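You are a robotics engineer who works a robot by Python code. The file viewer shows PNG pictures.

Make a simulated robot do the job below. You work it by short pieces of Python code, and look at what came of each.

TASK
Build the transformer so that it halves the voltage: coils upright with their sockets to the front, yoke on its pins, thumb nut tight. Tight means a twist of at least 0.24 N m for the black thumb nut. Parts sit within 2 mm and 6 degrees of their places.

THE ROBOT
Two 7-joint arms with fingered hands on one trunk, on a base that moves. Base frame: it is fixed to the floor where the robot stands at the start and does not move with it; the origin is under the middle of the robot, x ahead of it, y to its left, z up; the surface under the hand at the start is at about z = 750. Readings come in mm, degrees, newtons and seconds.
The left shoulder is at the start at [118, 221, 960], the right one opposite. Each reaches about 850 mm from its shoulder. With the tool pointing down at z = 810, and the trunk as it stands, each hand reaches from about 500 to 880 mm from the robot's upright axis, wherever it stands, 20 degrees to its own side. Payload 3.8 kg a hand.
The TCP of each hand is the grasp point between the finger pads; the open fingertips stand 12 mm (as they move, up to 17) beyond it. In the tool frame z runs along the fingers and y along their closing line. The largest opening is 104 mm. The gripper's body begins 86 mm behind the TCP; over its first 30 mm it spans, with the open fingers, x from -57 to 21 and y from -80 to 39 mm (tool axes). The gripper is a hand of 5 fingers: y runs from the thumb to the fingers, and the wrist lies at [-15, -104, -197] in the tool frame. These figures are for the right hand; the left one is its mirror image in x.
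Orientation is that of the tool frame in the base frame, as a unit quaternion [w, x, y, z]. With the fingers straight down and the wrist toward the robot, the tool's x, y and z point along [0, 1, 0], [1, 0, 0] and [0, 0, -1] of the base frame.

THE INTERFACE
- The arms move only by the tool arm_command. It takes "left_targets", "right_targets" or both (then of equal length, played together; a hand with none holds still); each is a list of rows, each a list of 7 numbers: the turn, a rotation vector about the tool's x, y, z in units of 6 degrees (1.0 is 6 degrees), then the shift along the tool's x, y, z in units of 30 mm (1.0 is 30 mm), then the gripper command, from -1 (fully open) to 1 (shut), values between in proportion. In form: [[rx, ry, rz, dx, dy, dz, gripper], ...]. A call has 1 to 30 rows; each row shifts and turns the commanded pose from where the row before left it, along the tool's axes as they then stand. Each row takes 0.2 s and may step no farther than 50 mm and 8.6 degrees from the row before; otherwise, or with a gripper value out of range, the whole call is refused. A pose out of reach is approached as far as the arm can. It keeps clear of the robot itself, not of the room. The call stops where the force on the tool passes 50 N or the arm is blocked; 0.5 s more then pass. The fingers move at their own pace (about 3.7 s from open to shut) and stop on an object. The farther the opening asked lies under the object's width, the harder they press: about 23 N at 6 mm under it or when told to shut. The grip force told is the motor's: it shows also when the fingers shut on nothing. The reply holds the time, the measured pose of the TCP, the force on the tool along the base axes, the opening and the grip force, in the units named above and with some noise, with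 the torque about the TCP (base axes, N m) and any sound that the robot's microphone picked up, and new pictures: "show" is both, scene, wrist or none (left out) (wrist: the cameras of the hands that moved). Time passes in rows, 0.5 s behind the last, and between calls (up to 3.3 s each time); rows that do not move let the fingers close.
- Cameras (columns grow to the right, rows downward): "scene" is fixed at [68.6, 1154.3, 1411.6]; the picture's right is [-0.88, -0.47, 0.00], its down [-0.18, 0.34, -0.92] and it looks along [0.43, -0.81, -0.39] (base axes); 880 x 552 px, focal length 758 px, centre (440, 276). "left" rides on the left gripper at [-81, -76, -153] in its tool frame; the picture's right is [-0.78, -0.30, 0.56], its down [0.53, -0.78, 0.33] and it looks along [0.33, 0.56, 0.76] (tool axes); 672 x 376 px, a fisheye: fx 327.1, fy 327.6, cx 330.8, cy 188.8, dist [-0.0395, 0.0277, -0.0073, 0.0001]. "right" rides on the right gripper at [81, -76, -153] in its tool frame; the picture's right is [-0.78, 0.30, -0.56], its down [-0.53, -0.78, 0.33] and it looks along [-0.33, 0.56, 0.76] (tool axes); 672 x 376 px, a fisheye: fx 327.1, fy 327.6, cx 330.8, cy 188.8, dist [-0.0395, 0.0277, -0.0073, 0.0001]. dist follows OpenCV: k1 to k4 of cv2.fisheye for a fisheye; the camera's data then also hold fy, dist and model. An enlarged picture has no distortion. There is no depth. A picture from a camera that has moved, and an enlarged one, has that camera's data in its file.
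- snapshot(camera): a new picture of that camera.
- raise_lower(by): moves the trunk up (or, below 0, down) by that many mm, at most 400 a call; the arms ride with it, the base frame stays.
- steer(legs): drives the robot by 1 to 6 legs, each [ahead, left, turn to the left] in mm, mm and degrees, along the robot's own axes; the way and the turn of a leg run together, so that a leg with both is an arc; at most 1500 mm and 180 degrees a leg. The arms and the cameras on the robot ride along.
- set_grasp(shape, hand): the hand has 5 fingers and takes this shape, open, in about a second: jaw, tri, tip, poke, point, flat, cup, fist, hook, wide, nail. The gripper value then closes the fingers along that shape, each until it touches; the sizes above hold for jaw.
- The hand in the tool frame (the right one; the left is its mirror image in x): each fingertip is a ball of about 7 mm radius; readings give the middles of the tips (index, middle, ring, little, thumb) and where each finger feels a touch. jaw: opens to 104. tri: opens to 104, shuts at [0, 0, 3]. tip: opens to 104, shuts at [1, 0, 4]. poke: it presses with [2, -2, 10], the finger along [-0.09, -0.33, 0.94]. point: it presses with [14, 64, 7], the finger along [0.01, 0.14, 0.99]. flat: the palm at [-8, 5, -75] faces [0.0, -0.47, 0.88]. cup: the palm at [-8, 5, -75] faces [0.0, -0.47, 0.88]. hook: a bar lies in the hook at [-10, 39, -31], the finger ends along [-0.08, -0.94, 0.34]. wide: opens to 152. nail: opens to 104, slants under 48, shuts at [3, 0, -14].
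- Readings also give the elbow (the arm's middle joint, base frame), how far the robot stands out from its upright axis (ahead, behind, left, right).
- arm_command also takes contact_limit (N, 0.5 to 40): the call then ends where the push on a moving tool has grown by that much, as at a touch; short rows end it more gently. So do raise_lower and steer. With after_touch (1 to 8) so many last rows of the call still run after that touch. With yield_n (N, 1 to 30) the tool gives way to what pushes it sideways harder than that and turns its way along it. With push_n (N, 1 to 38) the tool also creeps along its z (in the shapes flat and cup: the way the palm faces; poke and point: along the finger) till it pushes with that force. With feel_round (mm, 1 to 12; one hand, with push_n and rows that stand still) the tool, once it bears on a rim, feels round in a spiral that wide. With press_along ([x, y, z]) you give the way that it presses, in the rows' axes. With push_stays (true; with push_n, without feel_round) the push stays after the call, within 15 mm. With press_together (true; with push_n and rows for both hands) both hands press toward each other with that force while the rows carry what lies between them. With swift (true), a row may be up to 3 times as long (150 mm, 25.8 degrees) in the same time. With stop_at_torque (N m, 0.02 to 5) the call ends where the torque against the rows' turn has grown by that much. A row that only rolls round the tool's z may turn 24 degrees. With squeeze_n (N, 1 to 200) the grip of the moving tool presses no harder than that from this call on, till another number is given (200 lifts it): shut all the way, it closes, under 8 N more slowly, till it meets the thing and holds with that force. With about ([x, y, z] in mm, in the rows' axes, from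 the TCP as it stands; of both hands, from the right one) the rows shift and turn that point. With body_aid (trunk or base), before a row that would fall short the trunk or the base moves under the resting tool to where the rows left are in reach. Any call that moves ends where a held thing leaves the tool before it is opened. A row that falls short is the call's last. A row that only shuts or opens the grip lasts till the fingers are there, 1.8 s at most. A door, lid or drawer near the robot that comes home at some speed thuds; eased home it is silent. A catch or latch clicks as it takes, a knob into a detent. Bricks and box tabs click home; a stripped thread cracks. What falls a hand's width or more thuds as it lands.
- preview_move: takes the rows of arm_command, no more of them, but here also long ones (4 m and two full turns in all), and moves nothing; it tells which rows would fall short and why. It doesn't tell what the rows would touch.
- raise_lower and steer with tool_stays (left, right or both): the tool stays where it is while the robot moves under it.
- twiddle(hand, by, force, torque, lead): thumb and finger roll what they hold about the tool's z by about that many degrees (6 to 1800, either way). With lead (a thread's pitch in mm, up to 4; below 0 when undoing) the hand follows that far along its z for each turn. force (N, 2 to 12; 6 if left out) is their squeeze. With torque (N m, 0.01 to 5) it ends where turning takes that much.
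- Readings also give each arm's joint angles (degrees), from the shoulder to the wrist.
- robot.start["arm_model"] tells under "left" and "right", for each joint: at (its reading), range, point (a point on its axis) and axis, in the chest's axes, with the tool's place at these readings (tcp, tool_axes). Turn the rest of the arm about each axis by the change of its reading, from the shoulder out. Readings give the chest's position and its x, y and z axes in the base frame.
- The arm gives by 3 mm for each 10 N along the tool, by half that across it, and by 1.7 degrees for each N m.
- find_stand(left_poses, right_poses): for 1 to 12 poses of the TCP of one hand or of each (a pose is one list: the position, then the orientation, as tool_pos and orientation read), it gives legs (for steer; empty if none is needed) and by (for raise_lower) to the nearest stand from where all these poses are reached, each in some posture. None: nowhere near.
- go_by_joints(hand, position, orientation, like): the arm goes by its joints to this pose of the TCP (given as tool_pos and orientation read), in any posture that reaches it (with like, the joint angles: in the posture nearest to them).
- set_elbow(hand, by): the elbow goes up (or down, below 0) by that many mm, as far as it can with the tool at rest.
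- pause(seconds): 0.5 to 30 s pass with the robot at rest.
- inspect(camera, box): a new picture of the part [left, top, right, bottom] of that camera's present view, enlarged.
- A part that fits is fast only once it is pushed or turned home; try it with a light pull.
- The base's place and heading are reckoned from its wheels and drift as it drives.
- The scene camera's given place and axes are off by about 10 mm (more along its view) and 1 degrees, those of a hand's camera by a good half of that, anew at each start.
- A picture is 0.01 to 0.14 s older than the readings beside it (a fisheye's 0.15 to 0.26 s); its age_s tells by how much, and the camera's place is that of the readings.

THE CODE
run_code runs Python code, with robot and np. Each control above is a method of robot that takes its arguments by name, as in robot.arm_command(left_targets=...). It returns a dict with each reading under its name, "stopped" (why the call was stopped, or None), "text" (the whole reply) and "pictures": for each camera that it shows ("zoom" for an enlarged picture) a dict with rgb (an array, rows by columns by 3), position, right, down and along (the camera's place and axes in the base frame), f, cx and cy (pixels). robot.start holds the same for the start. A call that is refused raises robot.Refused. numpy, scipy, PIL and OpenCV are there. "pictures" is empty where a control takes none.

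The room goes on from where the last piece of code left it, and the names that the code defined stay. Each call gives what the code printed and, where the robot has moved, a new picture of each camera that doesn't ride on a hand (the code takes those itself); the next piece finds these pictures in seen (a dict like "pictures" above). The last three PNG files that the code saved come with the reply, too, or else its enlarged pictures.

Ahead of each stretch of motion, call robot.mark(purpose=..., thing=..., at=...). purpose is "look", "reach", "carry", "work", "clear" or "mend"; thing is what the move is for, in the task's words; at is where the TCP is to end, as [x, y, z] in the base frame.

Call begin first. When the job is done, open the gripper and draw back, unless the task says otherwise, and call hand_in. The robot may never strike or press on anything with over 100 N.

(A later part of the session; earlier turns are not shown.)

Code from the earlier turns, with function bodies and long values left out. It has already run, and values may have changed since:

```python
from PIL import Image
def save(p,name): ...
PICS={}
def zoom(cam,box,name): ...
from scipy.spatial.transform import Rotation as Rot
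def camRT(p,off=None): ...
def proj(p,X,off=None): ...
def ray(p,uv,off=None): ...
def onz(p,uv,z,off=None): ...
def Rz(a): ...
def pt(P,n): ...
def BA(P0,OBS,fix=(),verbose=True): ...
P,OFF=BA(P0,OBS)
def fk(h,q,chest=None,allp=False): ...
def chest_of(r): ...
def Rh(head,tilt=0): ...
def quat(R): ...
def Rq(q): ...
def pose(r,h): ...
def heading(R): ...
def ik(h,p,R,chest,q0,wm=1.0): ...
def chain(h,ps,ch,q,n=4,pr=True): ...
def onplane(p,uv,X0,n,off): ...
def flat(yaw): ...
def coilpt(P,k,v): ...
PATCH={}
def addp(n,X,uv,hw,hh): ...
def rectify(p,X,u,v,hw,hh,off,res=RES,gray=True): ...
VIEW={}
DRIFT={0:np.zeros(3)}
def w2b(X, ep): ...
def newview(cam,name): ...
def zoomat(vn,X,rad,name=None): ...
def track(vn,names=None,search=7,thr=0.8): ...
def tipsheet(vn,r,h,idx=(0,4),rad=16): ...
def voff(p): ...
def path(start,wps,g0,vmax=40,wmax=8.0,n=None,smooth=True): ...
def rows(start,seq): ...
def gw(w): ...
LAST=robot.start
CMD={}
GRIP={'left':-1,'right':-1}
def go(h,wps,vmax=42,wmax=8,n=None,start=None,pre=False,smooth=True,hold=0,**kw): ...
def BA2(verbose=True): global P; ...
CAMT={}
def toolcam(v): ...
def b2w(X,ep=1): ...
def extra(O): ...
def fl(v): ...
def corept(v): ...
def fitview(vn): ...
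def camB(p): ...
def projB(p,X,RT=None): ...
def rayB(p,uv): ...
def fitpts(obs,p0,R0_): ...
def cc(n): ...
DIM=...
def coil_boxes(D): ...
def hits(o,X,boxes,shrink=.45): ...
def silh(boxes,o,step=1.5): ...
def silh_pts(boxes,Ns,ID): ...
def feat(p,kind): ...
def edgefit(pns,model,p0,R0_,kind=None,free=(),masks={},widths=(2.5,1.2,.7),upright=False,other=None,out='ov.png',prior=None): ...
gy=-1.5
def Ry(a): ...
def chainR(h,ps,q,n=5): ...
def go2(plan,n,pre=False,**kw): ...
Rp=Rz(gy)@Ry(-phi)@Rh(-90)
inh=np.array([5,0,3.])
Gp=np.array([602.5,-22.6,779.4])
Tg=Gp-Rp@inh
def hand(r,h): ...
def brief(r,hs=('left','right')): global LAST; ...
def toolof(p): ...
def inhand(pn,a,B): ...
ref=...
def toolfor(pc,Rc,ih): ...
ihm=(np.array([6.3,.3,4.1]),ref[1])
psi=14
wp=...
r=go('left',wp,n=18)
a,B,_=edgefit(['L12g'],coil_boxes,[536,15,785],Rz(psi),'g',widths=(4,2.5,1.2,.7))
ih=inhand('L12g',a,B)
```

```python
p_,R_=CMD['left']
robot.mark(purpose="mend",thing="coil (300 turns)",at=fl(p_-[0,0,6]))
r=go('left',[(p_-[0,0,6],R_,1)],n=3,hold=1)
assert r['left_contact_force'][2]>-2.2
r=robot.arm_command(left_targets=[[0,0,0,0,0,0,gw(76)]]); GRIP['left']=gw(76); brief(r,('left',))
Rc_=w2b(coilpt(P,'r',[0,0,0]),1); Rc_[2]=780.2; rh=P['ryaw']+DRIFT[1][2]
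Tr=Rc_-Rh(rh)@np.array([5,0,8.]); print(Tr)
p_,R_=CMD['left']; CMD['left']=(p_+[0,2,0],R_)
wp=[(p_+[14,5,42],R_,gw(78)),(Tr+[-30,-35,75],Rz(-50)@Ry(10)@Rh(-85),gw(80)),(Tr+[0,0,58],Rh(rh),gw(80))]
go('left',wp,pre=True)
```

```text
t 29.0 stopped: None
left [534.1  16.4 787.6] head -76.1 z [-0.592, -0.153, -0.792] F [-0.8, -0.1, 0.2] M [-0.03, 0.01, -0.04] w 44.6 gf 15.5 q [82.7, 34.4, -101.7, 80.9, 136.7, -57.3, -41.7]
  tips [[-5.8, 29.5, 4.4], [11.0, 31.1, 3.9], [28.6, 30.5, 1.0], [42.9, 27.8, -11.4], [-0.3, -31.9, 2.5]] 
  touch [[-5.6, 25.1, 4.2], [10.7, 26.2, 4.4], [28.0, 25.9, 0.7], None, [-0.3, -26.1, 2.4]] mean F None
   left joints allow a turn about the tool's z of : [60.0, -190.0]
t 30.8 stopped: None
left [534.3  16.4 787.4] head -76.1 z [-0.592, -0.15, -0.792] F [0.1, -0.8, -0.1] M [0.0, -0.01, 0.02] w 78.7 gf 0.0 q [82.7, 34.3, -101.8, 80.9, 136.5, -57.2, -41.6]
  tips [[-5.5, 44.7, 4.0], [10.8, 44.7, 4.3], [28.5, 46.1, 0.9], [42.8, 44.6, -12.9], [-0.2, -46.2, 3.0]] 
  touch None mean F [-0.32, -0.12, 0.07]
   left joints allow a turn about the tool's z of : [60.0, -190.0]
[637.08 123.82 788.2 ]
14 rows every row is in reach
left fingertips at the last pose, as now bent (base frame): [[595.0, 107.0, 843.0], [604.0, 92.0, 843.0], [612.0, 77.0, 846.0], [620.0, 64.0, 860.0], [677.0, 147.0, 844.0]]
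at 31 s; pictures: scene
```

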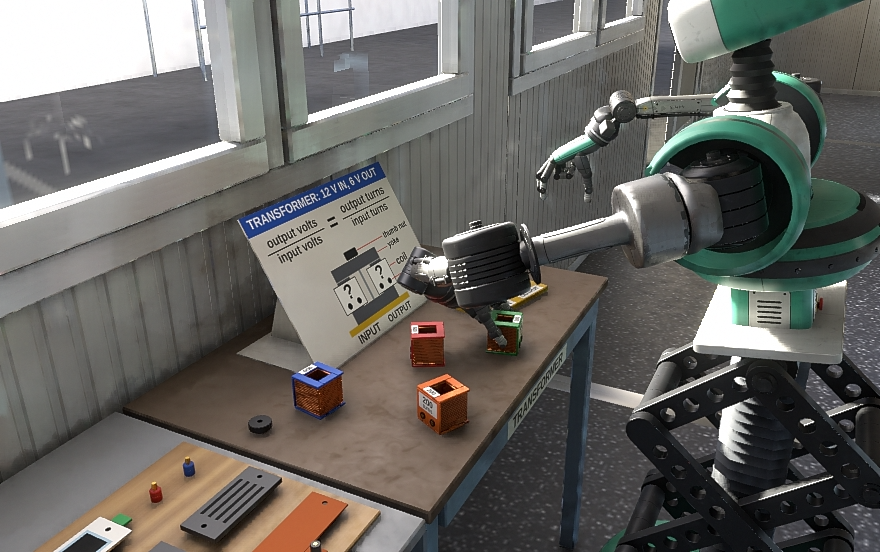

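```python
robot.mark(purpose="reach",thing="coil (600 turns)",at=fl(wp[-1][0]))
r=go('left',wp); print(CMD['left'][0])
newview('left','L13'); save(VIEW['L13'],'a.png'); zoomat('L13',Rc_+[0,0,5],55,'L13r'); print(toolcam(VIEW['L13'])[0])
track('L13',['labr','labo','in','out'])
BA2()
a,B,_=edgefit(['L13r'],coil_boxes,Rc_,Rz(rh),'r',widths=(4,2.5,1.2,.7))
```

```text
t 34.1 stopped: None
left [637.9 123.9 846.4] head -150.1 z [-0.002, 0.001, -1.0] F [-0.2, -0.3, -0.3] M [0.02, 0.0, 0.01] w 82.2 gf 0.1 q [91.8, 24.7, -95.7, 58.0, 122.2, -96.9, -117.5]
  tips [[-6.1, 47.3, 4.9], [11.3, 47.4, 3.7], [28.0, 47.2, 0.9], [43.3, 47.2, -13.7], [-0.4, -48.0, 2.7]] 
  touch None mean F None
   left joints allow a turn about the tool's z of : [70.0, -260.0]
[637.08 123.82 846.2 ]
[637.39 122.97 846.98]
L13 {'in': 'x0.06', 'out': 'x0.03', 'labr': '-0.9,-0.2(0.98)', 'labo': '-3.1,-0.8(0.98)'}
L0 55 rms 0.42 worst yh.0 0.65 [ 0.03  0.02  0.43  0.01 -0.06  0.1 ]
L13 2 rms 0.07 worst labo 0.07 [-0.11 -0.23 -0.32 -0.04 -0.   -0.27]
L1b 16 rms 0.20 worst bu.t.BL 0.72 [-0.21  1.99 -4.59  0.34  0.17 -0.28]
L2 10 rms 0.03 worst sIN 0.05 [ 0.88  4.97 -4.85  0.08 -0.02  0.13]
L3 9 rms 0.04 worst labo 0.07 [ 0.28 -0.17  0.25  0.    0.01  0.08]
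L6 6 rms 0.03 worst labo 0.06 [-1.27 -0.35  0.05  0.13  0.12 -0.04]
L8 2 rms 0.03 worst in 0.04 [ 0.29  0.46 -0.03 -0.05  0.05  0.05]
R0 50 rms 0.57 worst pin.i 0.69 [-0.33  0.22  0.7   0.05 -0.03 -0.07]
R1b 11 rms 0.03 worst sIN 0.07 [ 0.65  2.37 -3.41  0.11  0.09 -0.05]
R2 8 rms 0.03 worst labr 0.05 [-1.69  5.39 -3.52  0.17  0.03  0.09]
R3 7 rms 0.06 worst labg 0.11 [ 0.21 -0.74 -0.32 -0.01 -0.04  0.07]
R4 10 rms 0.31 worst g.t.FL 0.80 [ 0.96  0.4   0.1  -0.07  0.1  -0.04]
R7 5 rms 0.05 worst labr 0.08 [-0.02  0.2  -0.25 -0.04  0.04  0.03]
R8 3 rms 0.01 worst yk-1 0.02 [-0.13  0.13  0.13 -0.02 -0.01  0.01]
S0 57 rms 0.51 worst yh.-1 0.98 None
{'zt': 750.6, 'cx': 632.2, 'cy': -170.0, 'cyaw': -13.4, 'd': 48.1, 'leg': 14.1, 'zleg': 110.2, 'zpin': 116.0, 'zrod': 149.3, 'sh': 27.1, 'zsh': 43.9, 'bx': 58.8, 'by': 98.9, 'bx0': 0.2, 'zb': 11.7, 'rx': 642.3, 'ry': 118.8, 'ryaw': -150.0, 'gx': 531.6, 'gy': 139.7, 'gyaw': -11.3, 'ox': 528.9, 'oy': 277.3, 'oyaw': -115.9, 'ca': 28.8, 'cb': 28.6, 'ch': 58.7, 'yx': 696.3, 'yy': -345.5, 'yyaw': -81.2, 'yh': 28.8, 'nx': 767.4, 'ny': 425.9, 'nh': 14.4, 'bux': 723.7, 'buy': 331.8, 'buyaw': 170.9}
{'scene': array([-4.99, -9.14, -8.85, -0.6 ,  0.26,  0.51]), 'left': array([-6.25,  3.46,  6.9 , -0.53,  0.2 ,  0.38]), 'right': array([ 3.87,  2.43,  0.83, -0.81,  0.48, -0.03])} {0: array([0., 0., 0.]), 1: array([-2.25,  0.3 ,  0.05])}
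sd zt,cx,cy [0.72 0.76 0.72] L [0.56 0.58 0.71 0.1  0.08 0.09] R [0.58 0.5  0.76 0.08 0.08 0.09]
255 pts, median err 0.08; 
pos [639.44 119.55 779.73] yaw -150.01 up [0.002, -0.003, 1.0] {}
at 34 s; pictures: scene, a.png, L13r.png, ov.png
```

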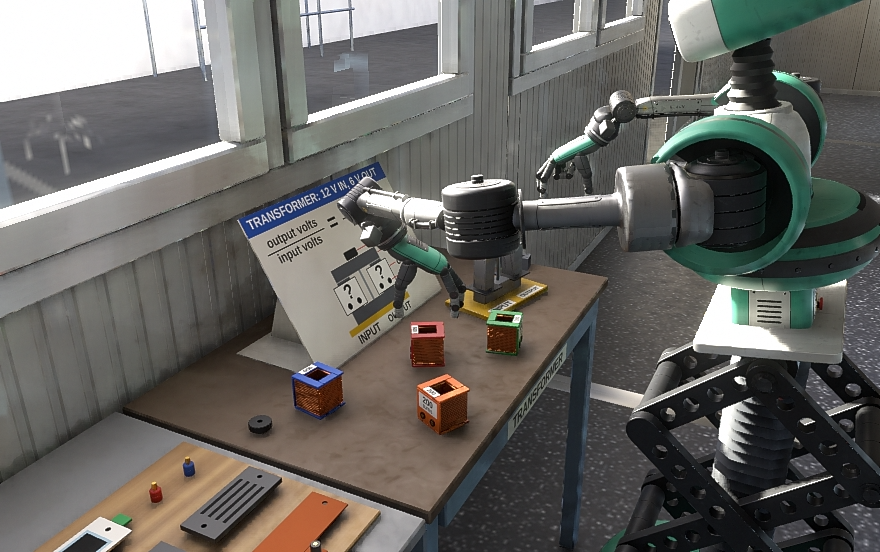

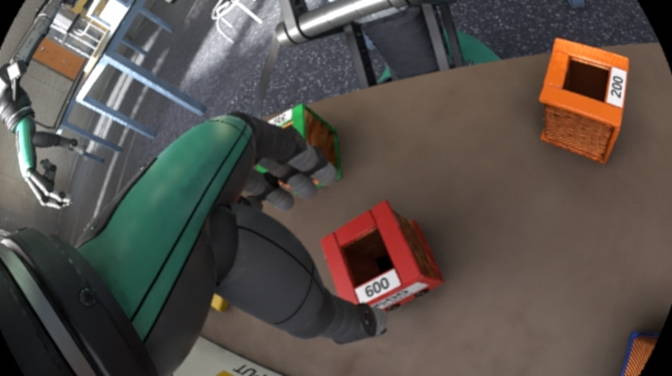

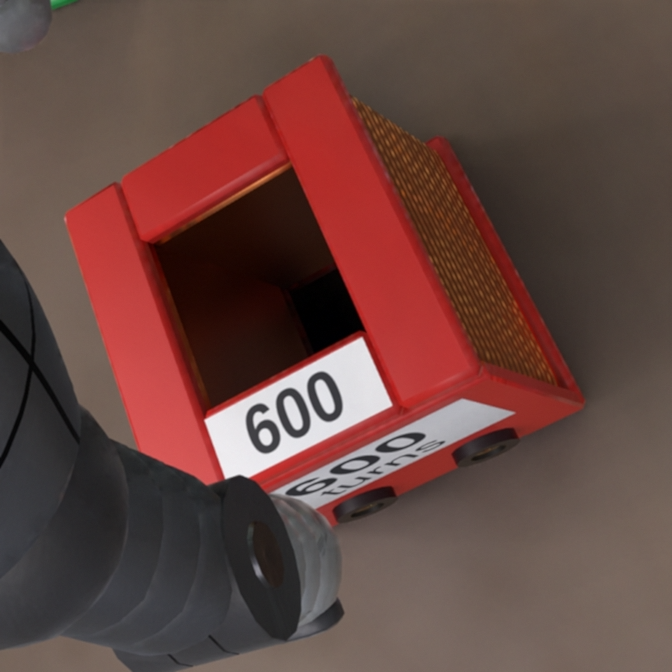

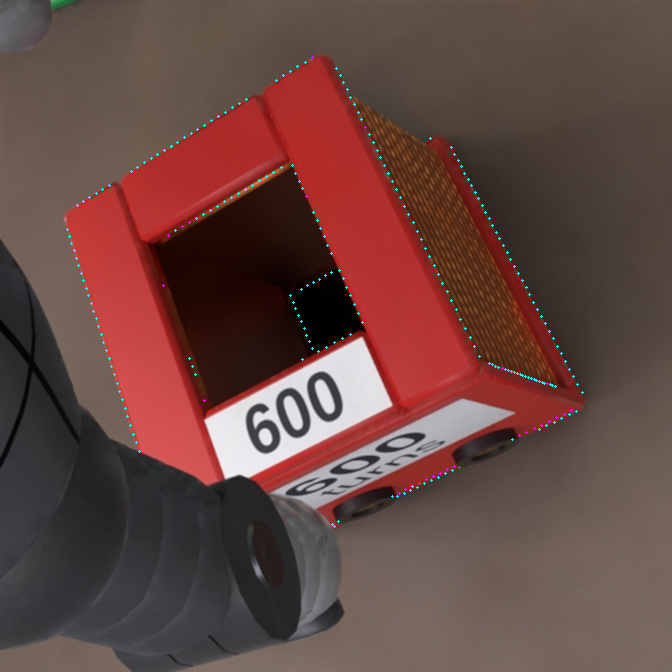

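```python
PATCH['labr']['gone']=True; rh=-150
Rc_=np.array([639.4,119.5,780]); Tr=Rc_-Rh(rh)@np.array([5,1,6.5])
robot.mark(purpose="reach",thing="coil (600 turns)",at=fl(Tr))
r=go('left',[(Tr,Rh(rh),gw(75))],n=5)
assert not r['stopped'] and not r.get('left_touch')
r=robot.arm_command(left_targets=[[0,0,0,0,0,0,1]]*2,squeeze_n=16); GRIP['left']=1; brief(r,('left',))
newview('left','L14'); zoomat('L14',Rc_+[0,0,5],55,'L14r')
robot.mark(purpose="carry",thing="coil (600 turns)",at=fl(corept([0,48,165])))
r=go('left',[(Tr+[0,0,10],Rh(rh),1)],n=3,hold=2)
newview('left','L15'); zoomat('L15',Rc_+[0,0,15],55,'L15r'); zoomat('S0',Rc_+[0,0,30],70,'S15r')
ref=None
for pn,dz in(('L14r',0),('L15r',9)):
    a,B,_=edgefit([pn],coil_boxes,Rc_+[0,0,dz],Rz(rh),'r',widths=(4,2.5,1.2,.7)); ih=inhand(pn,a,B); ref=ref or ih
    print('in hand',ih[0],np.degrees(Rot.from_matrix(ih[1]@ref[1].T).as_rotvec()))
```

```text
t 35.5 stopped: None
left [638.  125.4 785.6] head -150.0 z [-0.001, 0.003, -1.0] F [-0.3, 0.5, 0.4] M [0.02, -0.03, -0.03] w 76.4 gf 0.0 q [85.6, 21.3, -95.8, 51.2, 118.7, -93.9, -122.5]
  tips [[-6.6, 44.7, 4.1], [11.6, 44.2, 4.3], [27.9, 45.4, 0.4], [42.8, 46.2, -13.9], [-0.4, -46.2, 3.0]] 
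  touch None mean F None
   left joints allow a turn about the tool's z of : [60.0, -90.0]
t 37.3 stopped: None
left [638.2 125.7 785.3] head -150.0 z [0.0, 0.004, -1.0] F [0.3, -0.9, -0.4] M [0.04, 0.0, 0.02] w 49.3 gf 15.8 q [85.6, 21.3, -95.8, 51.2, 118.6, -93.8, -122.5]
  tips [[-5.9, 31.7, 3.9], [11.2, 32.3, 4.1], [27.8, 32.6, -0.9], [42.1, 27.8, -12.3], [-1.1, -33.8, 2.8]] 
  touch [[-5.8, 27.2, 3.8], [10.9, 26.9, 3.5], [28.4, 26.1, -0.2], None, [-0.4, -29.4, 2.9]] mean F [-0.06, -0.13, -0.12]
   left joints allow a turn about the tool's z of : [60.0, -90.0]
t 38.4 stopped: None
left [638.4 123.7 797.7] head -150.0 z [-0.002, 0.004, -1.0] F [-0.1, -0.8, -5.0] M [0.03, -0.01, 0.0] w 48.7 gf 16.1 q [87.4, 21.8, -97.1, 52.6, 120.4, -94.0, -121.6]
  tips [[-5.8, 30.4, 4.3], [11.2, 31.4, 3.3], [28.3, 31.1, 0.0], [41.4, 27.2, -12.6], [-1.1, -33.8, 2.8]] 
  touch [[-5.9, 26.8, 4.1], [11.3, 26.9, 4.5], [27.6, 26.0, -0.3], None, [-0.7, -28.9, 3.3]] mean F [0.25, -0.07, -3.86]
   left joints allow a turn about the tool's z of : [60.0, -90.0]
178 pts, median err 0.05; 
pos [638.11 119.69 780.15] yaw -148.71 up [-0.008, -0.006, 1.0] {}
in hand [5.93 1.74 5.89] [0. 0. 0.]
190 pts, median err 0.06; 
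pos [640.78 119.46 791.07] yaw -148.27 up [-0.003, -0.003, 1.0] {}
in hand [5.76 1.42 6.21] [-0.22  0.09 -0.26]
at 38 s; pictures: scene, L15r.png, S15r.png, ov.png
```

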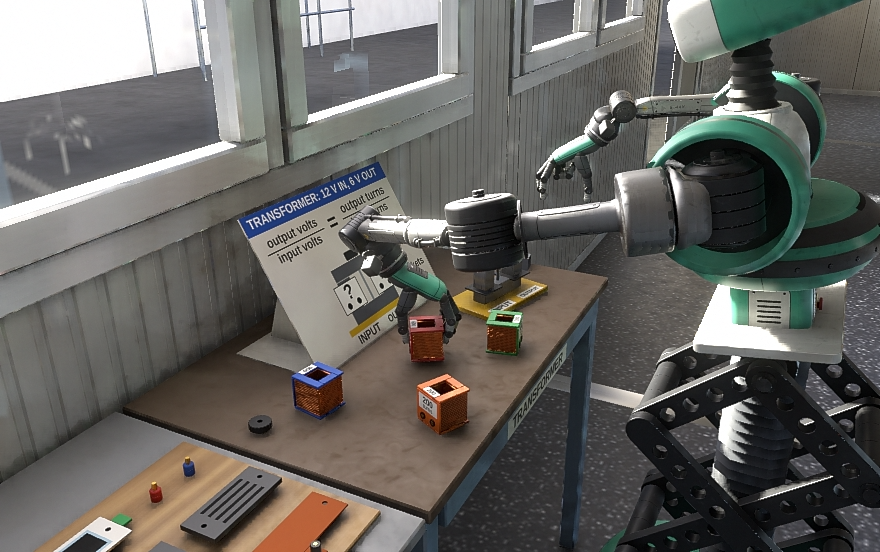

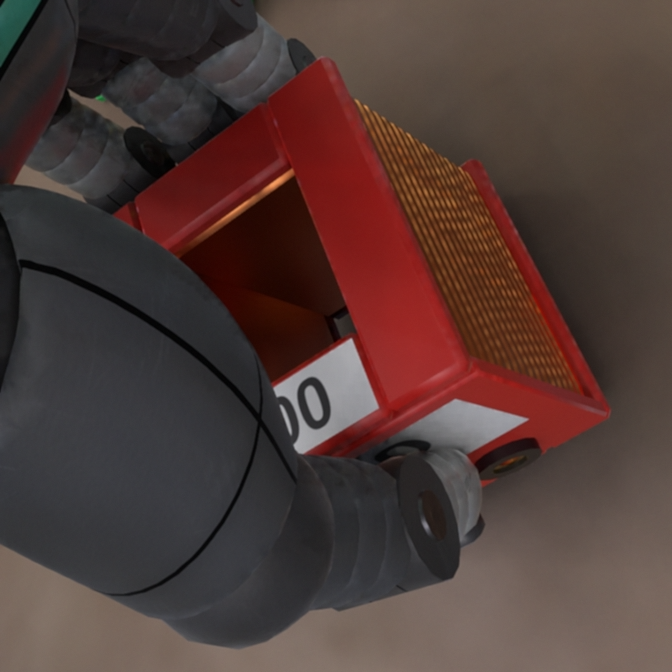

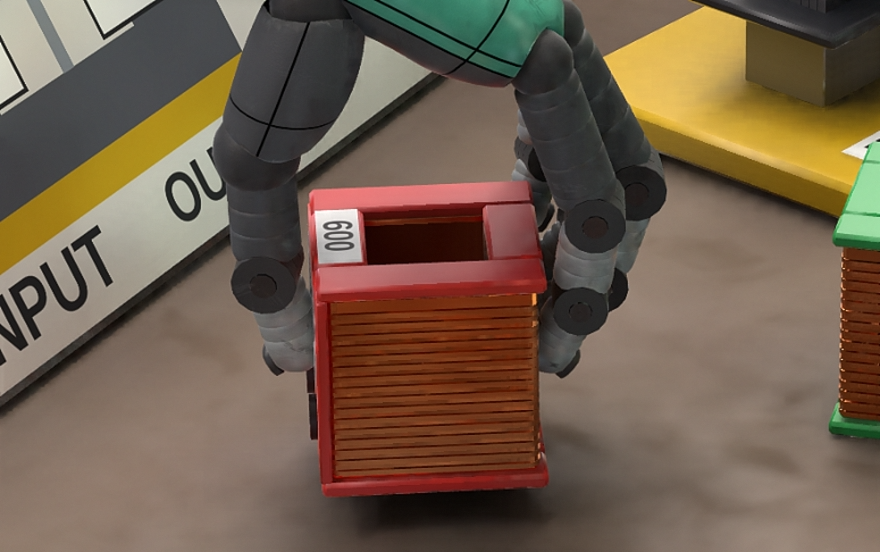

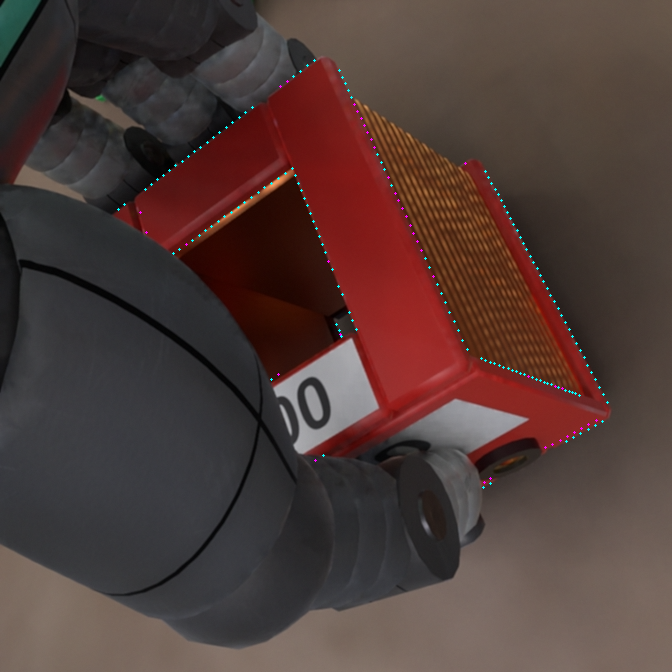

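```python
chd=P['cyaw']+DRIFT[1][2]; LI=corept([0,P['d'],0]); LO=corept([0,-P['d'],0]); print(LI,LO,chd)
ihr=ih
wp=[(*toolfor([645,55,822],Rz(-88),ihr),1),(*toolfor([645,-20,884],Rz(-42),ihr),1),(*toolfor([642,-80,911],Rz(-19),ihr),1),(*toolfor([LI[0],LI[1],907],Rz(chd),ihr),1)]
go('left',wp,n=23,vmax=20,wmax=6.5,pre=True)
robot.mark(purpose="carry",thing="coil (600 turns)",at=fl(wp[-1][0]))
r=go('left',wp,n=23,vmax=20,wmax=6.5,hold=1); print(CMD['left'] and CMD['left'][0])
C_=np.array([LI[0],LI[1],907])
newview('left','L16'); newview('right','R16'); zoomat('L16',C_-[0,0,25],70,'L16r'); zoomat('S0',C_-[0,0,30],70,'S16r'); zoomat('R16',C_-[0,0,60],70,'R16r');
```

```text
[ 641.25 -122.87  750.62] [ 619.   -216.49  750.62] -13.36379919042605
23 rows every row is in reach
left fingertips at the last pose, as now bent (base frame): [[667.0, -142.0, 909.0], [671.0, -126.0, 909.0], [676.0, -109.0, 913.0], [676.0, -95.0, 925.0], [606.0, -120.0, 910.0]]
t 43.5 stopped: None
left [ 638.8 -127.8  912.1] head -15.2 z [0.001, -0.002, -1.0] F [0.7, -0.1, -4.2] M [-0.02, -0.04, -0.02] w 47.5 gf 15.9 q [112.5, 5.4, -108.7, 90.7, 65.7, -61.8, 81.0]
  tips [[-4.7, 30.2, 4.2], [10.6, 31.1, 4.2], [26.5, 32.4, 0.0], [41.4, 27.2, -12.6], [0.5, -33.6, 3.3]] 
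  touch [[-5.7, 26.6, 4.4], [10.2, 27.4, 3.9], [27.2, 25.5, 0.3], None, [0.3, -28.5, 2.8]] mean F None
   left joints allow a turn about the tool's z of : [120.0, -80.0]
[ 638.36 -128.04  913.22]
at 44 s; pictures: scene, L16r.png, S16r.png, R16r.png
```

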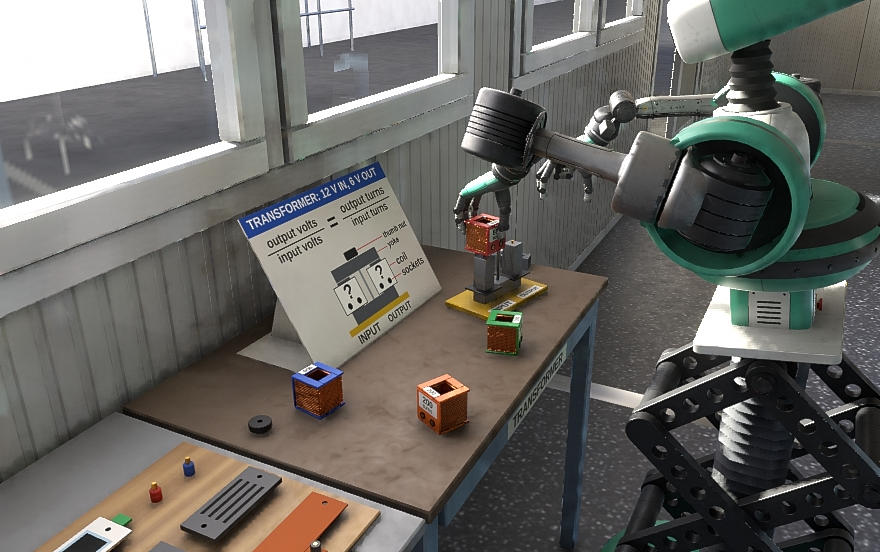

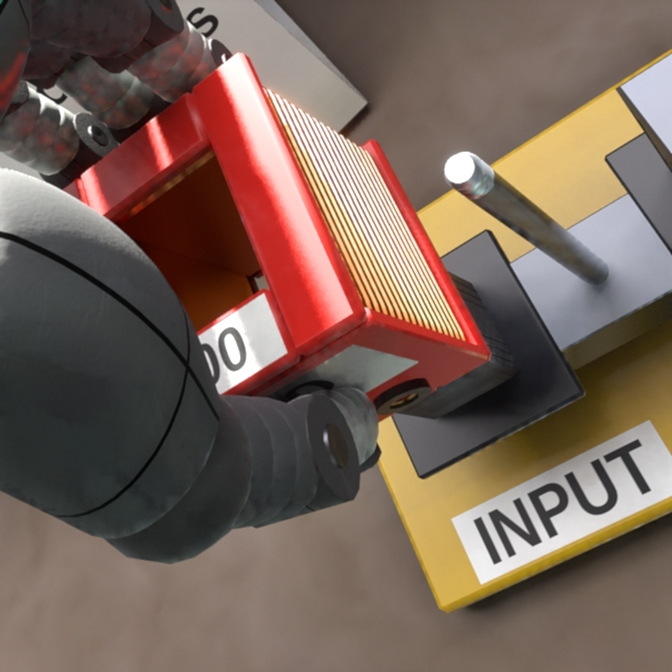

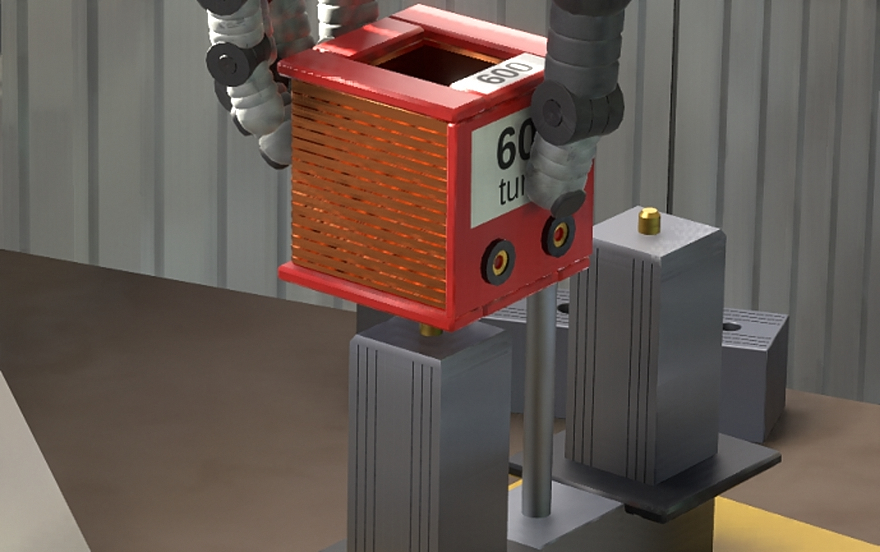

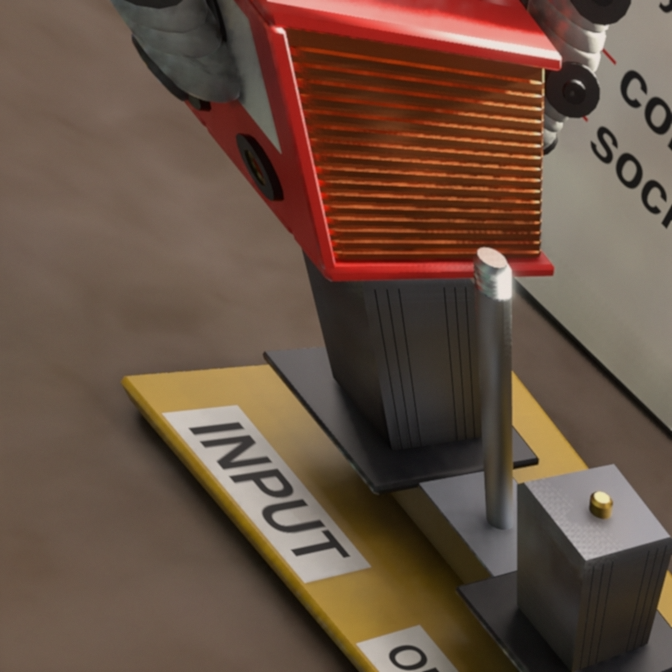

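```python
DIM.update(leg=14,legy=14,d=48,zleg=110,zsh=44,tsh=3,sh=27,bx=59,by=99,zb=12,rl=1.0,rb=2.0,rod=4,zrod=149.3,rs=.5)
def core_boxes(D):
    B=[((-D['bx'],-D['by'],0),(D['bx'],D['by'],D['zb']),D['rb'],1),((-D['leg'],-D['d']-D['legy'],D['zb']),(D['leg'],D['d']+D['legy'],D['zsh']-D['tsh']),0.3,0),((-D['rod'],-D['rod'],42),(D['rod'],D['rod'],D['zrod']-8),D['rod'],1)]
    for s in(1,-1):
        y=s*D['d']
        B+=[((-D['leg'],y-D['legy'],D['zsh']-2),(D['leg'],y+D['legy'],D['zleg']),D['rl'],1),((-D['sh'],y-D['sh'],D['zsh']-D['tsh']),(D['sh'],y+D['sh'],D['zsh']),D['rs'],1)]
    return B
DIM['rod']=3.95
K0=corept([0,0,0]); KR=Rz(chd)
Kp,KR,D_=edgefit(['R8core','S0core2','R0core','L0core2'],core_boxes,K0,KR,None,free=('leg','legy','d','zleg','zsh','tsh','sh','bx','by','zb','rl','rb','rs'),widths=(1.2,.8,.6),upright=True)
im=np.array(Image.open('ov.png')); Image.fromarray(im[:,:1552]).save('ov.png'); Image.fromarray(im[:,1552:]).save('ov2.png')
```

```text
710 pts, median err 0.16; 734 pts, median err 0.14; 757 pts, median err 0.08; 542 pts, median err 0.08; 
pos [ 629.84 -169.7   752.19] yaw -13.42 up [0.004, -0.001, 1.0] {'leg': np.float64(13.94), 'legy': np.float64(13.95), 'd': np.float64(48.21), 'zleg': np.float64(109.34), 'zsh': np.float64(42.15), 'tsh': np.float64(3.14), 'sh': np.float64(28.06), 'bx': np.float64(59.91), 'by': np.float64(98.74), 'zb': np.float64(11.21), 'rl': np.float64(1.07), 'rb': np.float64(1.05), 'rs': np.float64(0.67)}
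at 44 s; pictures: ov.png, ov2.png
```

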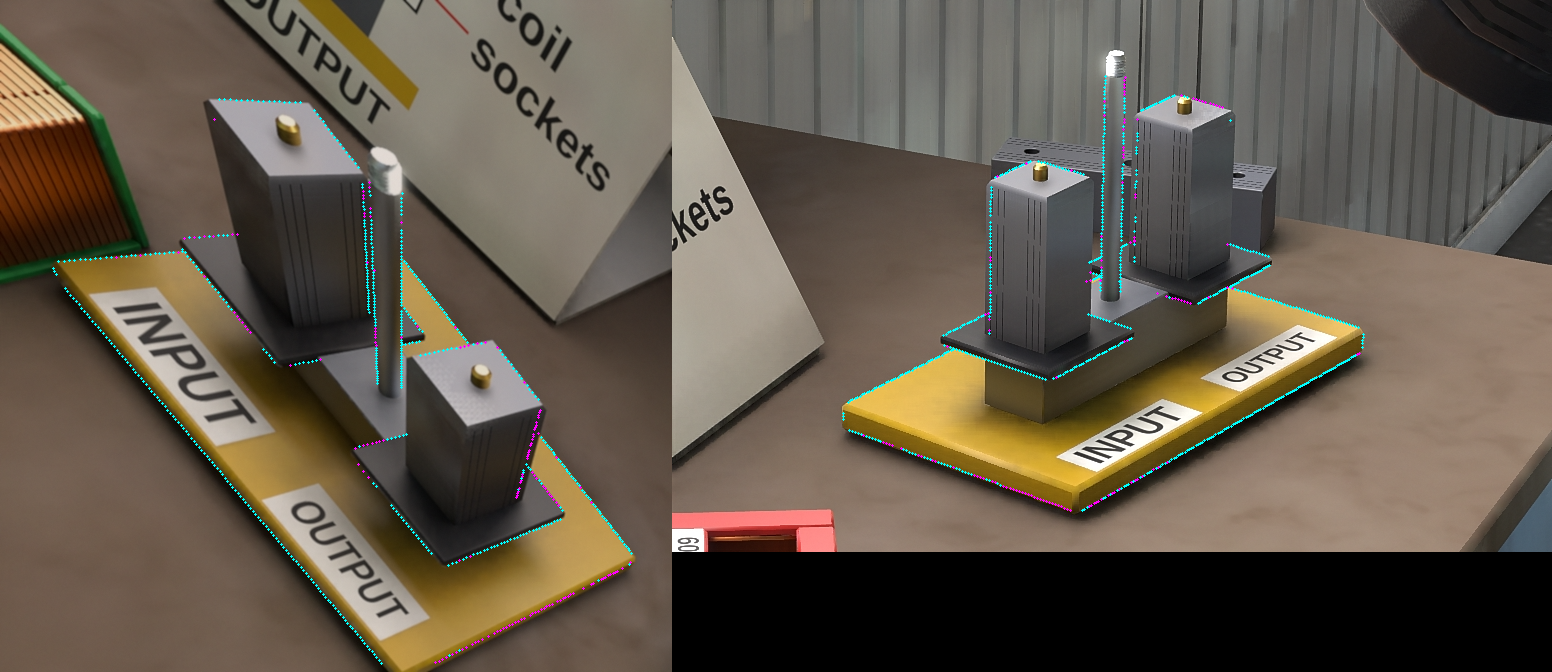

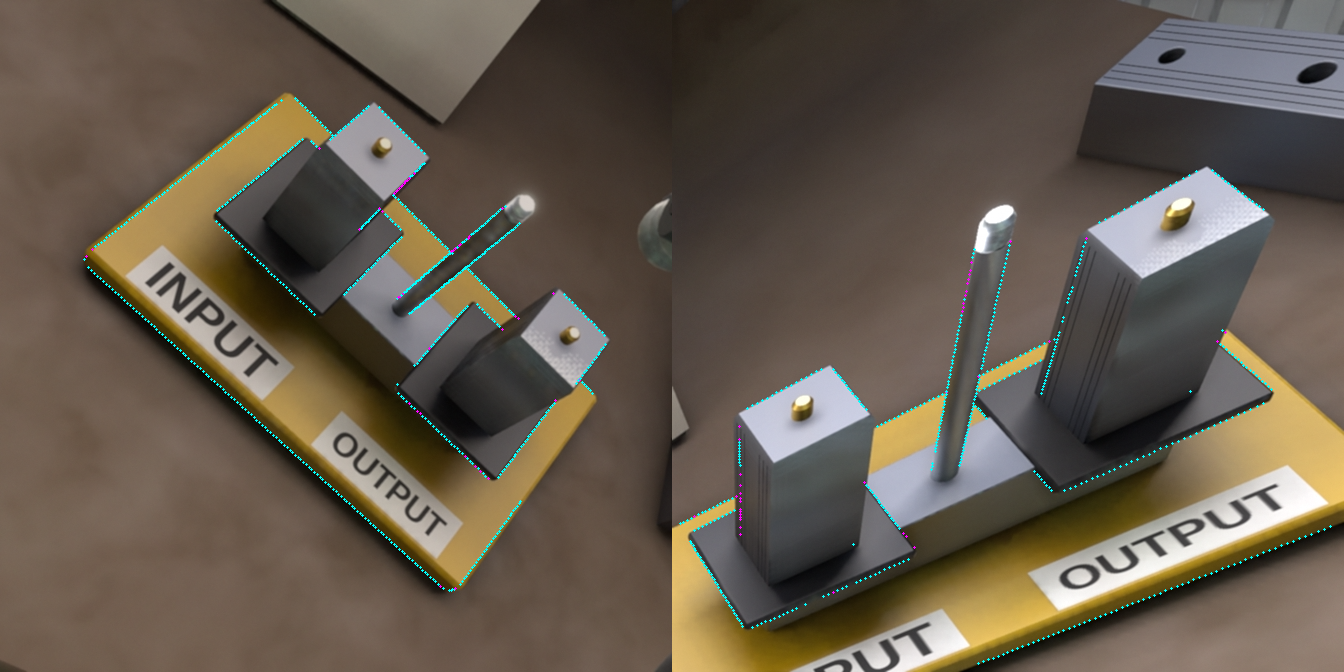

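```python
DIM.update(zleg=110,zsh=43,zb=12,sh=28,bx=60,by=98.9,d=48.15,rl=1.0,rb=1.1,rs=.7,zrod=148.6)
Kp=np.array([630.1,-169.7,751.3]); chd=-13.42; KR=Rz(chd)
def camB(p):
    if 'RT' in p: return p['RT']
    R,t=camRT(p,voff(p))
    if p['ep']==0: return Rz(DRIFT[1][2])@R,w2b(t,1)
    return R,t
def align(pns,other=None,masks={},out='ov.png',widths=(2.5,1.2,.6)):
    """move the camera of these pictures (one view) so that the core lies at Kp, KR"""
    for pn in pns: PICS[pn].pop('RT',None)
    R,t=camB(PICS[pns[0]])
    pr=lambda a,B: np.r_[np.repeat((a-Kp)*.05,4),np.repeat(np.degrees(Rot.from_matrix(B@KR.T).as_rotvec())*.3,30)]
    a,B,_=edgefit(pns,core_boxes,Kp,KR,None,widths=widths,other=other,masks=masks,out=out,prior=pr)
    M=KR@B.T
    for pn in pns: PICS[pn]['RT']=(M@R,M@(t-a)+Kp)
oth=[(coil_boxes(DIM),C_,Rz(chd))]
mL={'L16r':[[(0,0),(240,0),(240,380),(390,380),(390,520),(200,580),(0,560)]]}
align(['L16r'],oth,mL,'ov.png'); align(['S16r'],oth,out='ov2.png',widths=(1.2,.6)); align(['R16r'],oth,out='ov3.png')
Image.fromarray(np.hstack([np.array(Image.open(f)) for f in('ov.png','ov2.png','ov3.png')])).save('a.png')
a,B,_=edgefit(['L16r','S16r','R16r'],coil_boxes,C_,Rz(chd),'r',out='b.png')
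def rel(a,B,loc):
    print('in core frame: point',KR.T@(a+B@np.array(loc)-Kp),'turn',np.degrees(Rot.from_matrix(KR.T@B).as_rotvec()))
rel(a,B,[0,0,-30])
for s_ in(['L16r'],['L16r','S16r'],['L16r','R16r']):
    a1,B1,_=edgefit(s_,coil_boxes,a,B,'r',out=None,widths=(1.2,.6)); rel(a1,B1,[0,0,-30])
```

```text
413 pts, median err 0.07; 
pos [ 629.66 -168.6   753.67] yaw -13.55 up [0.001, -0.001, 1.0] {}
302 pts, median err 0.10; 
pos [ 630.35 -170.37  750.94] yaw -13.49 up [-0.0, 0.003, 1.0] {}
459 pts, median err 0.10; 
pos [ 630.3  -169.15  751.82] yaw -13.28 up [0.002, 0.0, 1.0] {}
152 pts, median err 0.20; 184 pts, median err 0.15; 99 pts, median err 0.08; 
pos [ 641.53 -124.54  906.56] yaw -13.93 up [-0.002, 0.009, 1.0] {}
in core frame: point [  0.77  46.32 125.26] turn [-0.48 -0.26 -0.51]
153 pts, median err 0.09; 
pos [ 639.95 -124.5   907.88] yaw -13.09 up [-0.004, 0.004, 1.0] {}
in core frame: point [ -0.76  46.15 126.58] turn [-0.19 -0.28  0.33]
136 pts, median err 0.26; 198 pts, median err 0.17; 
pos [ 641.67 -124.45  906.6 ] yaw -14.22 up [-0.001, 0.009, 1.0] {}
in core frame: point [  0.84  46.44 125.3 ] turn [-0.49 -0.16 -0.8 ]
137 pts, median err 0.09; 129 pts, median err 0.13; 
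pos [ 640.84 -124.16  906.15] yaw -12.98 up [0.008, 0.008, 1.0] {}
in core frame: point [ -0.29  46.49 124.85] turn [-0.55  0.32  0.43]
at 44 s; pictures: ov.png, ov2.png, ov3.png
```

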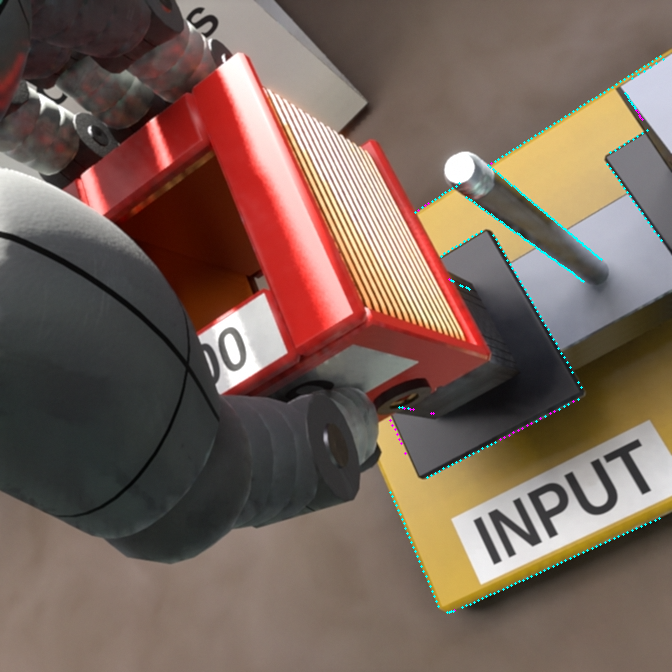

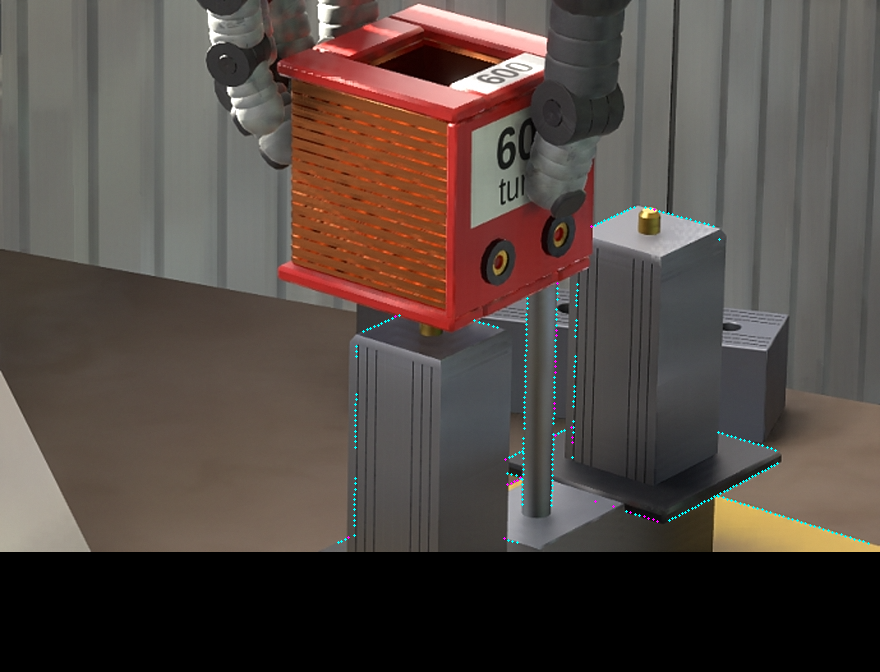

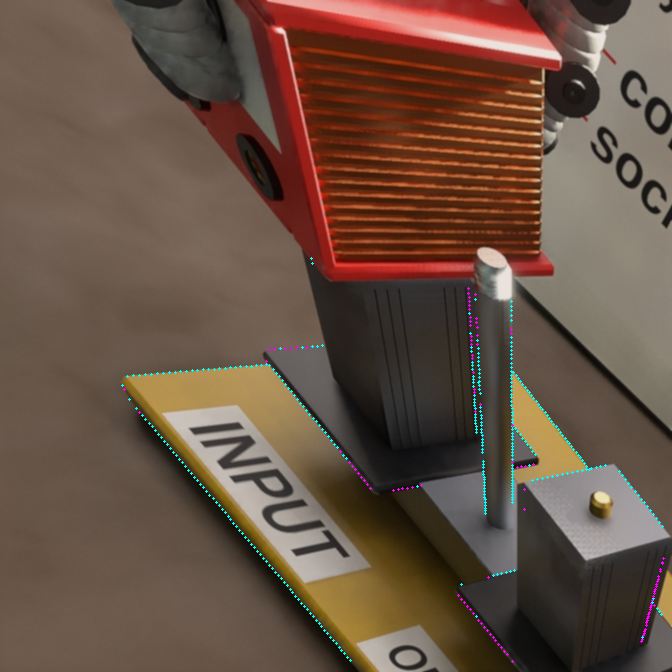

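```python
p_,R_=CMD['left']; dxy=KR@[-0.2,1.9,0]
robot.mark(purpose="carry",thing="coil (600 turns)",at=fl(p_+dxy-[0,0,83]))
seq=[(p_+dxy*.6-[0,0,2.5],R_,1),(p_+dxy-[0,0,6],R_,1)]+[(p_+dxy-[0,0,z],R_,1) for z in list(np.arange(10,79,4.8))+[80,82,83.3,84.2]]
r=robot.arm_command(left_targets=rows((p_,R_),seq),contact_limit=4.5); brief(r,('left',))
CMD['left']=None if r['stopped'] else seq[-1][:2]
newview('left','L17'); zoomat('L17',C_-[0,0,85],70,'L17r'); zoomat('S0',C_-[0,0,70],70,'S17r');
```

```text
t 47.9 stopped: None
left [ 638.6 -127.1  831.8] head -15.3 z [0.004, -0.005, -1.0] F [-0.6, 1.1, -1.3] M [-0.01, -0.01, 0.01] w 47.1 gf 16.1 q [104.1, 2.9, -114.3, 87.1, 56.1, -57.1, 86.3]
  tips [[-6.8, 31.4, 3.6], [11.0, 30.4, 4.2], [26.5, 31.6, 0.2], [41.4, 27.2, -12.6], [0.3, -34.3, 2.8]] 
  touch [[-7.1, 26.1, 3.3], [11.1, 26.3, 3.7], [27.2, 25.7, 0.0], None, [-0.3, -28.6, 2.6]] mean F None
   left joints allow a turn about the tool's z of : [40.0, -70.0]
at 48 s; pictures: scene, L17r.png, S17r.png
```

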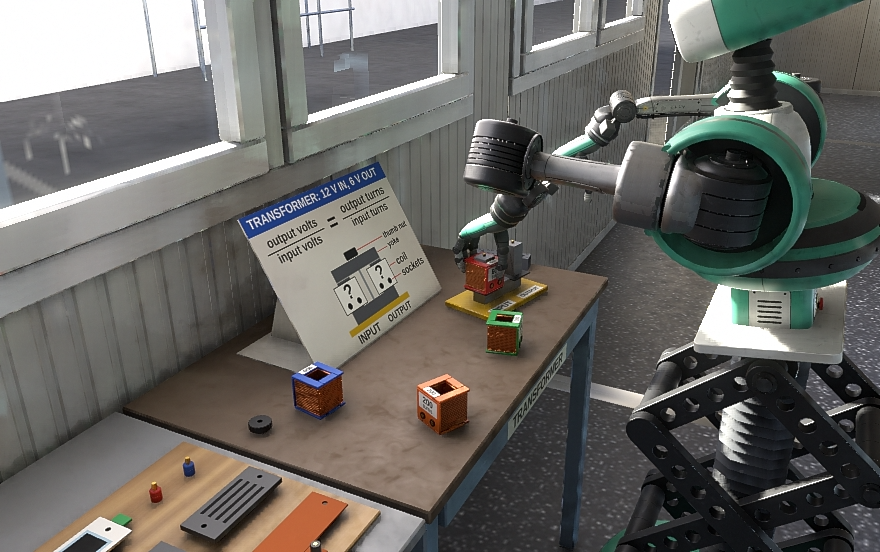

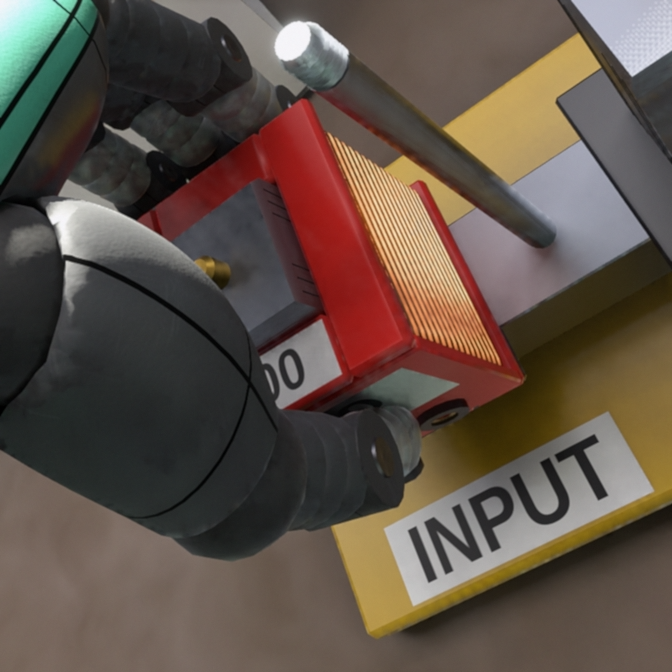

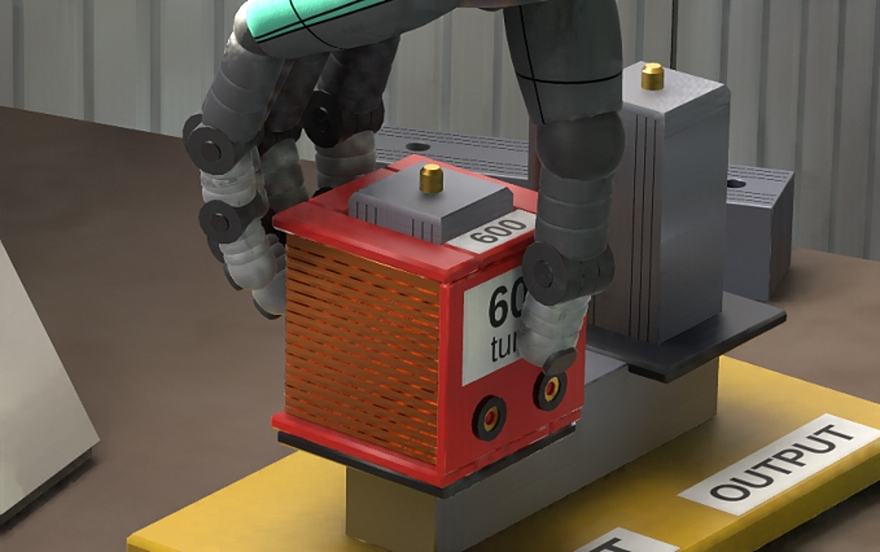

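```python
p_,R_=CMD['left']
robot.mark(purpose="clear",thing="coil (600 turns)",at=fl(p_+[0,0,62]))
r=robot.arm_command(left_targets=[[0,0,0,0,0,.03,gw(76)]]); GRIP['left']=gw(76); brief(r,('left',)); CMD['left']=(p_-[0,0,.9],R_); print(CMD['left'][0])
if r['left_gripper_width']<70:
    r=robot.arm_command(left_targets=[[0,0,0,0,0,0,gw(76)]]); brief(r,('left',))
r=go('left',[(p_+[0,3,62],R_,gw(95))],n=4)
zoomat('S0',C_-[0,0,70],70,'S18r'); zoomat('S0',[536,18,780],50,'S18g')
a,B,_=edgefit(['S18g'],coil_boxes,[536,18,780],Rz(13.7),'g',upright=True,prior=lambda a,B:np.repeat((a[2]-780.1)*.3,30)); Gc=a; ghd=np.degrees(np.arctan2(-B[0,1],B[1,1]))
Tg=Gc-Rh(ghd)@np.array([-5,1,6.5]); Nn=w2b(pt(P,'nut'),1); print(Tg,Nn)
plan={'left':([((700,200,895),Rh(-8),gw(62)),((Nn[0],Nn[1]-3,815),Rh(0),gw(54))],0,16),'right':([((538,-110,925),Rh(12),gw(84)),(Tg+[0,0,58],Rh(ghd),gw(78))],2,14)}
t=go2(plan,16,pre=True)
```

```text
t 49.5 stopped: None
left [ 638.8 -127.7  827.5] head -15.3 z [0.001, -0.002, -1.0] F [0.3, -0.5, 0.8] M [0.0, -0.01, 0.03] w 76.1 gf 0.1 q [103.8, 2.9, -114.4, 87.1, 55.8, -57.1, 86.5]
  tips [[-5.7, 45.8, 3.9], [10.6, 45.7, 4.1], [28.2, 45.4, -0.9], [43.3, 46.9, -14.5], [0.0, -45.3, 2.3]] 
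  touch None mean F None
   left joints allow a turn about the tool's z of : [40.0, -70.0]
[ 638.6  -126.15  828.12]
t 50.7 stopped: None
left [ 639.7 -124.2  892.1] head -15.3 z [0.004, -0.002, -1.0] F [-0.3, -0.8, -0.4] M [0.01, -0.01, -0.01] w 95.5 gf 0.1 q [110.9, 5.4, -110.8, 91.0, 63.2, -60.1, 82.9]
  tips [[-6.7, 53.4, 4.8], [11.3, 55.2, 3.5], [27.7, 55.0, 0.1], [42.7, 54.3, -17.0], [0.1, -54.7, 2.9]] 
  touch None mean F None
   left joints allow a turn about the tool's z of : [120.0, -80.0]
318 pts, median err 0.10; 
pos [536.01  17.55 780.1 ] yaw 13.20 up [0.001, 0.003, 1.0] {}
[533.9   22.19 786.6 ] [764.72 426.31 764.97]
{'left_targets': (42, np.float64(1.3)), 'right_targets': (38, np.float64(0.3))}
every row is in reach
left fingertips at the last pose, as now bent (base frame): [[820.0, 417.0, 813.0], [821.0, 434.0, 813.0], [821.0, 451.0, 817.0], [820.0, 466.0, 834.0], [711.0, 423.0, 814.0]]
right fingertips at the last pose, as now bent (base frame): [[578.0, 42.0, 840.0], [582.0, 25.0, 840.0], [533.0, -4.0, 900.0], [535.0, -14.0, 905.0], [487.0, 11.0, 841.0]]
at 51 s; pictures: scene, S18r.png, S18g.png, ov.png
```

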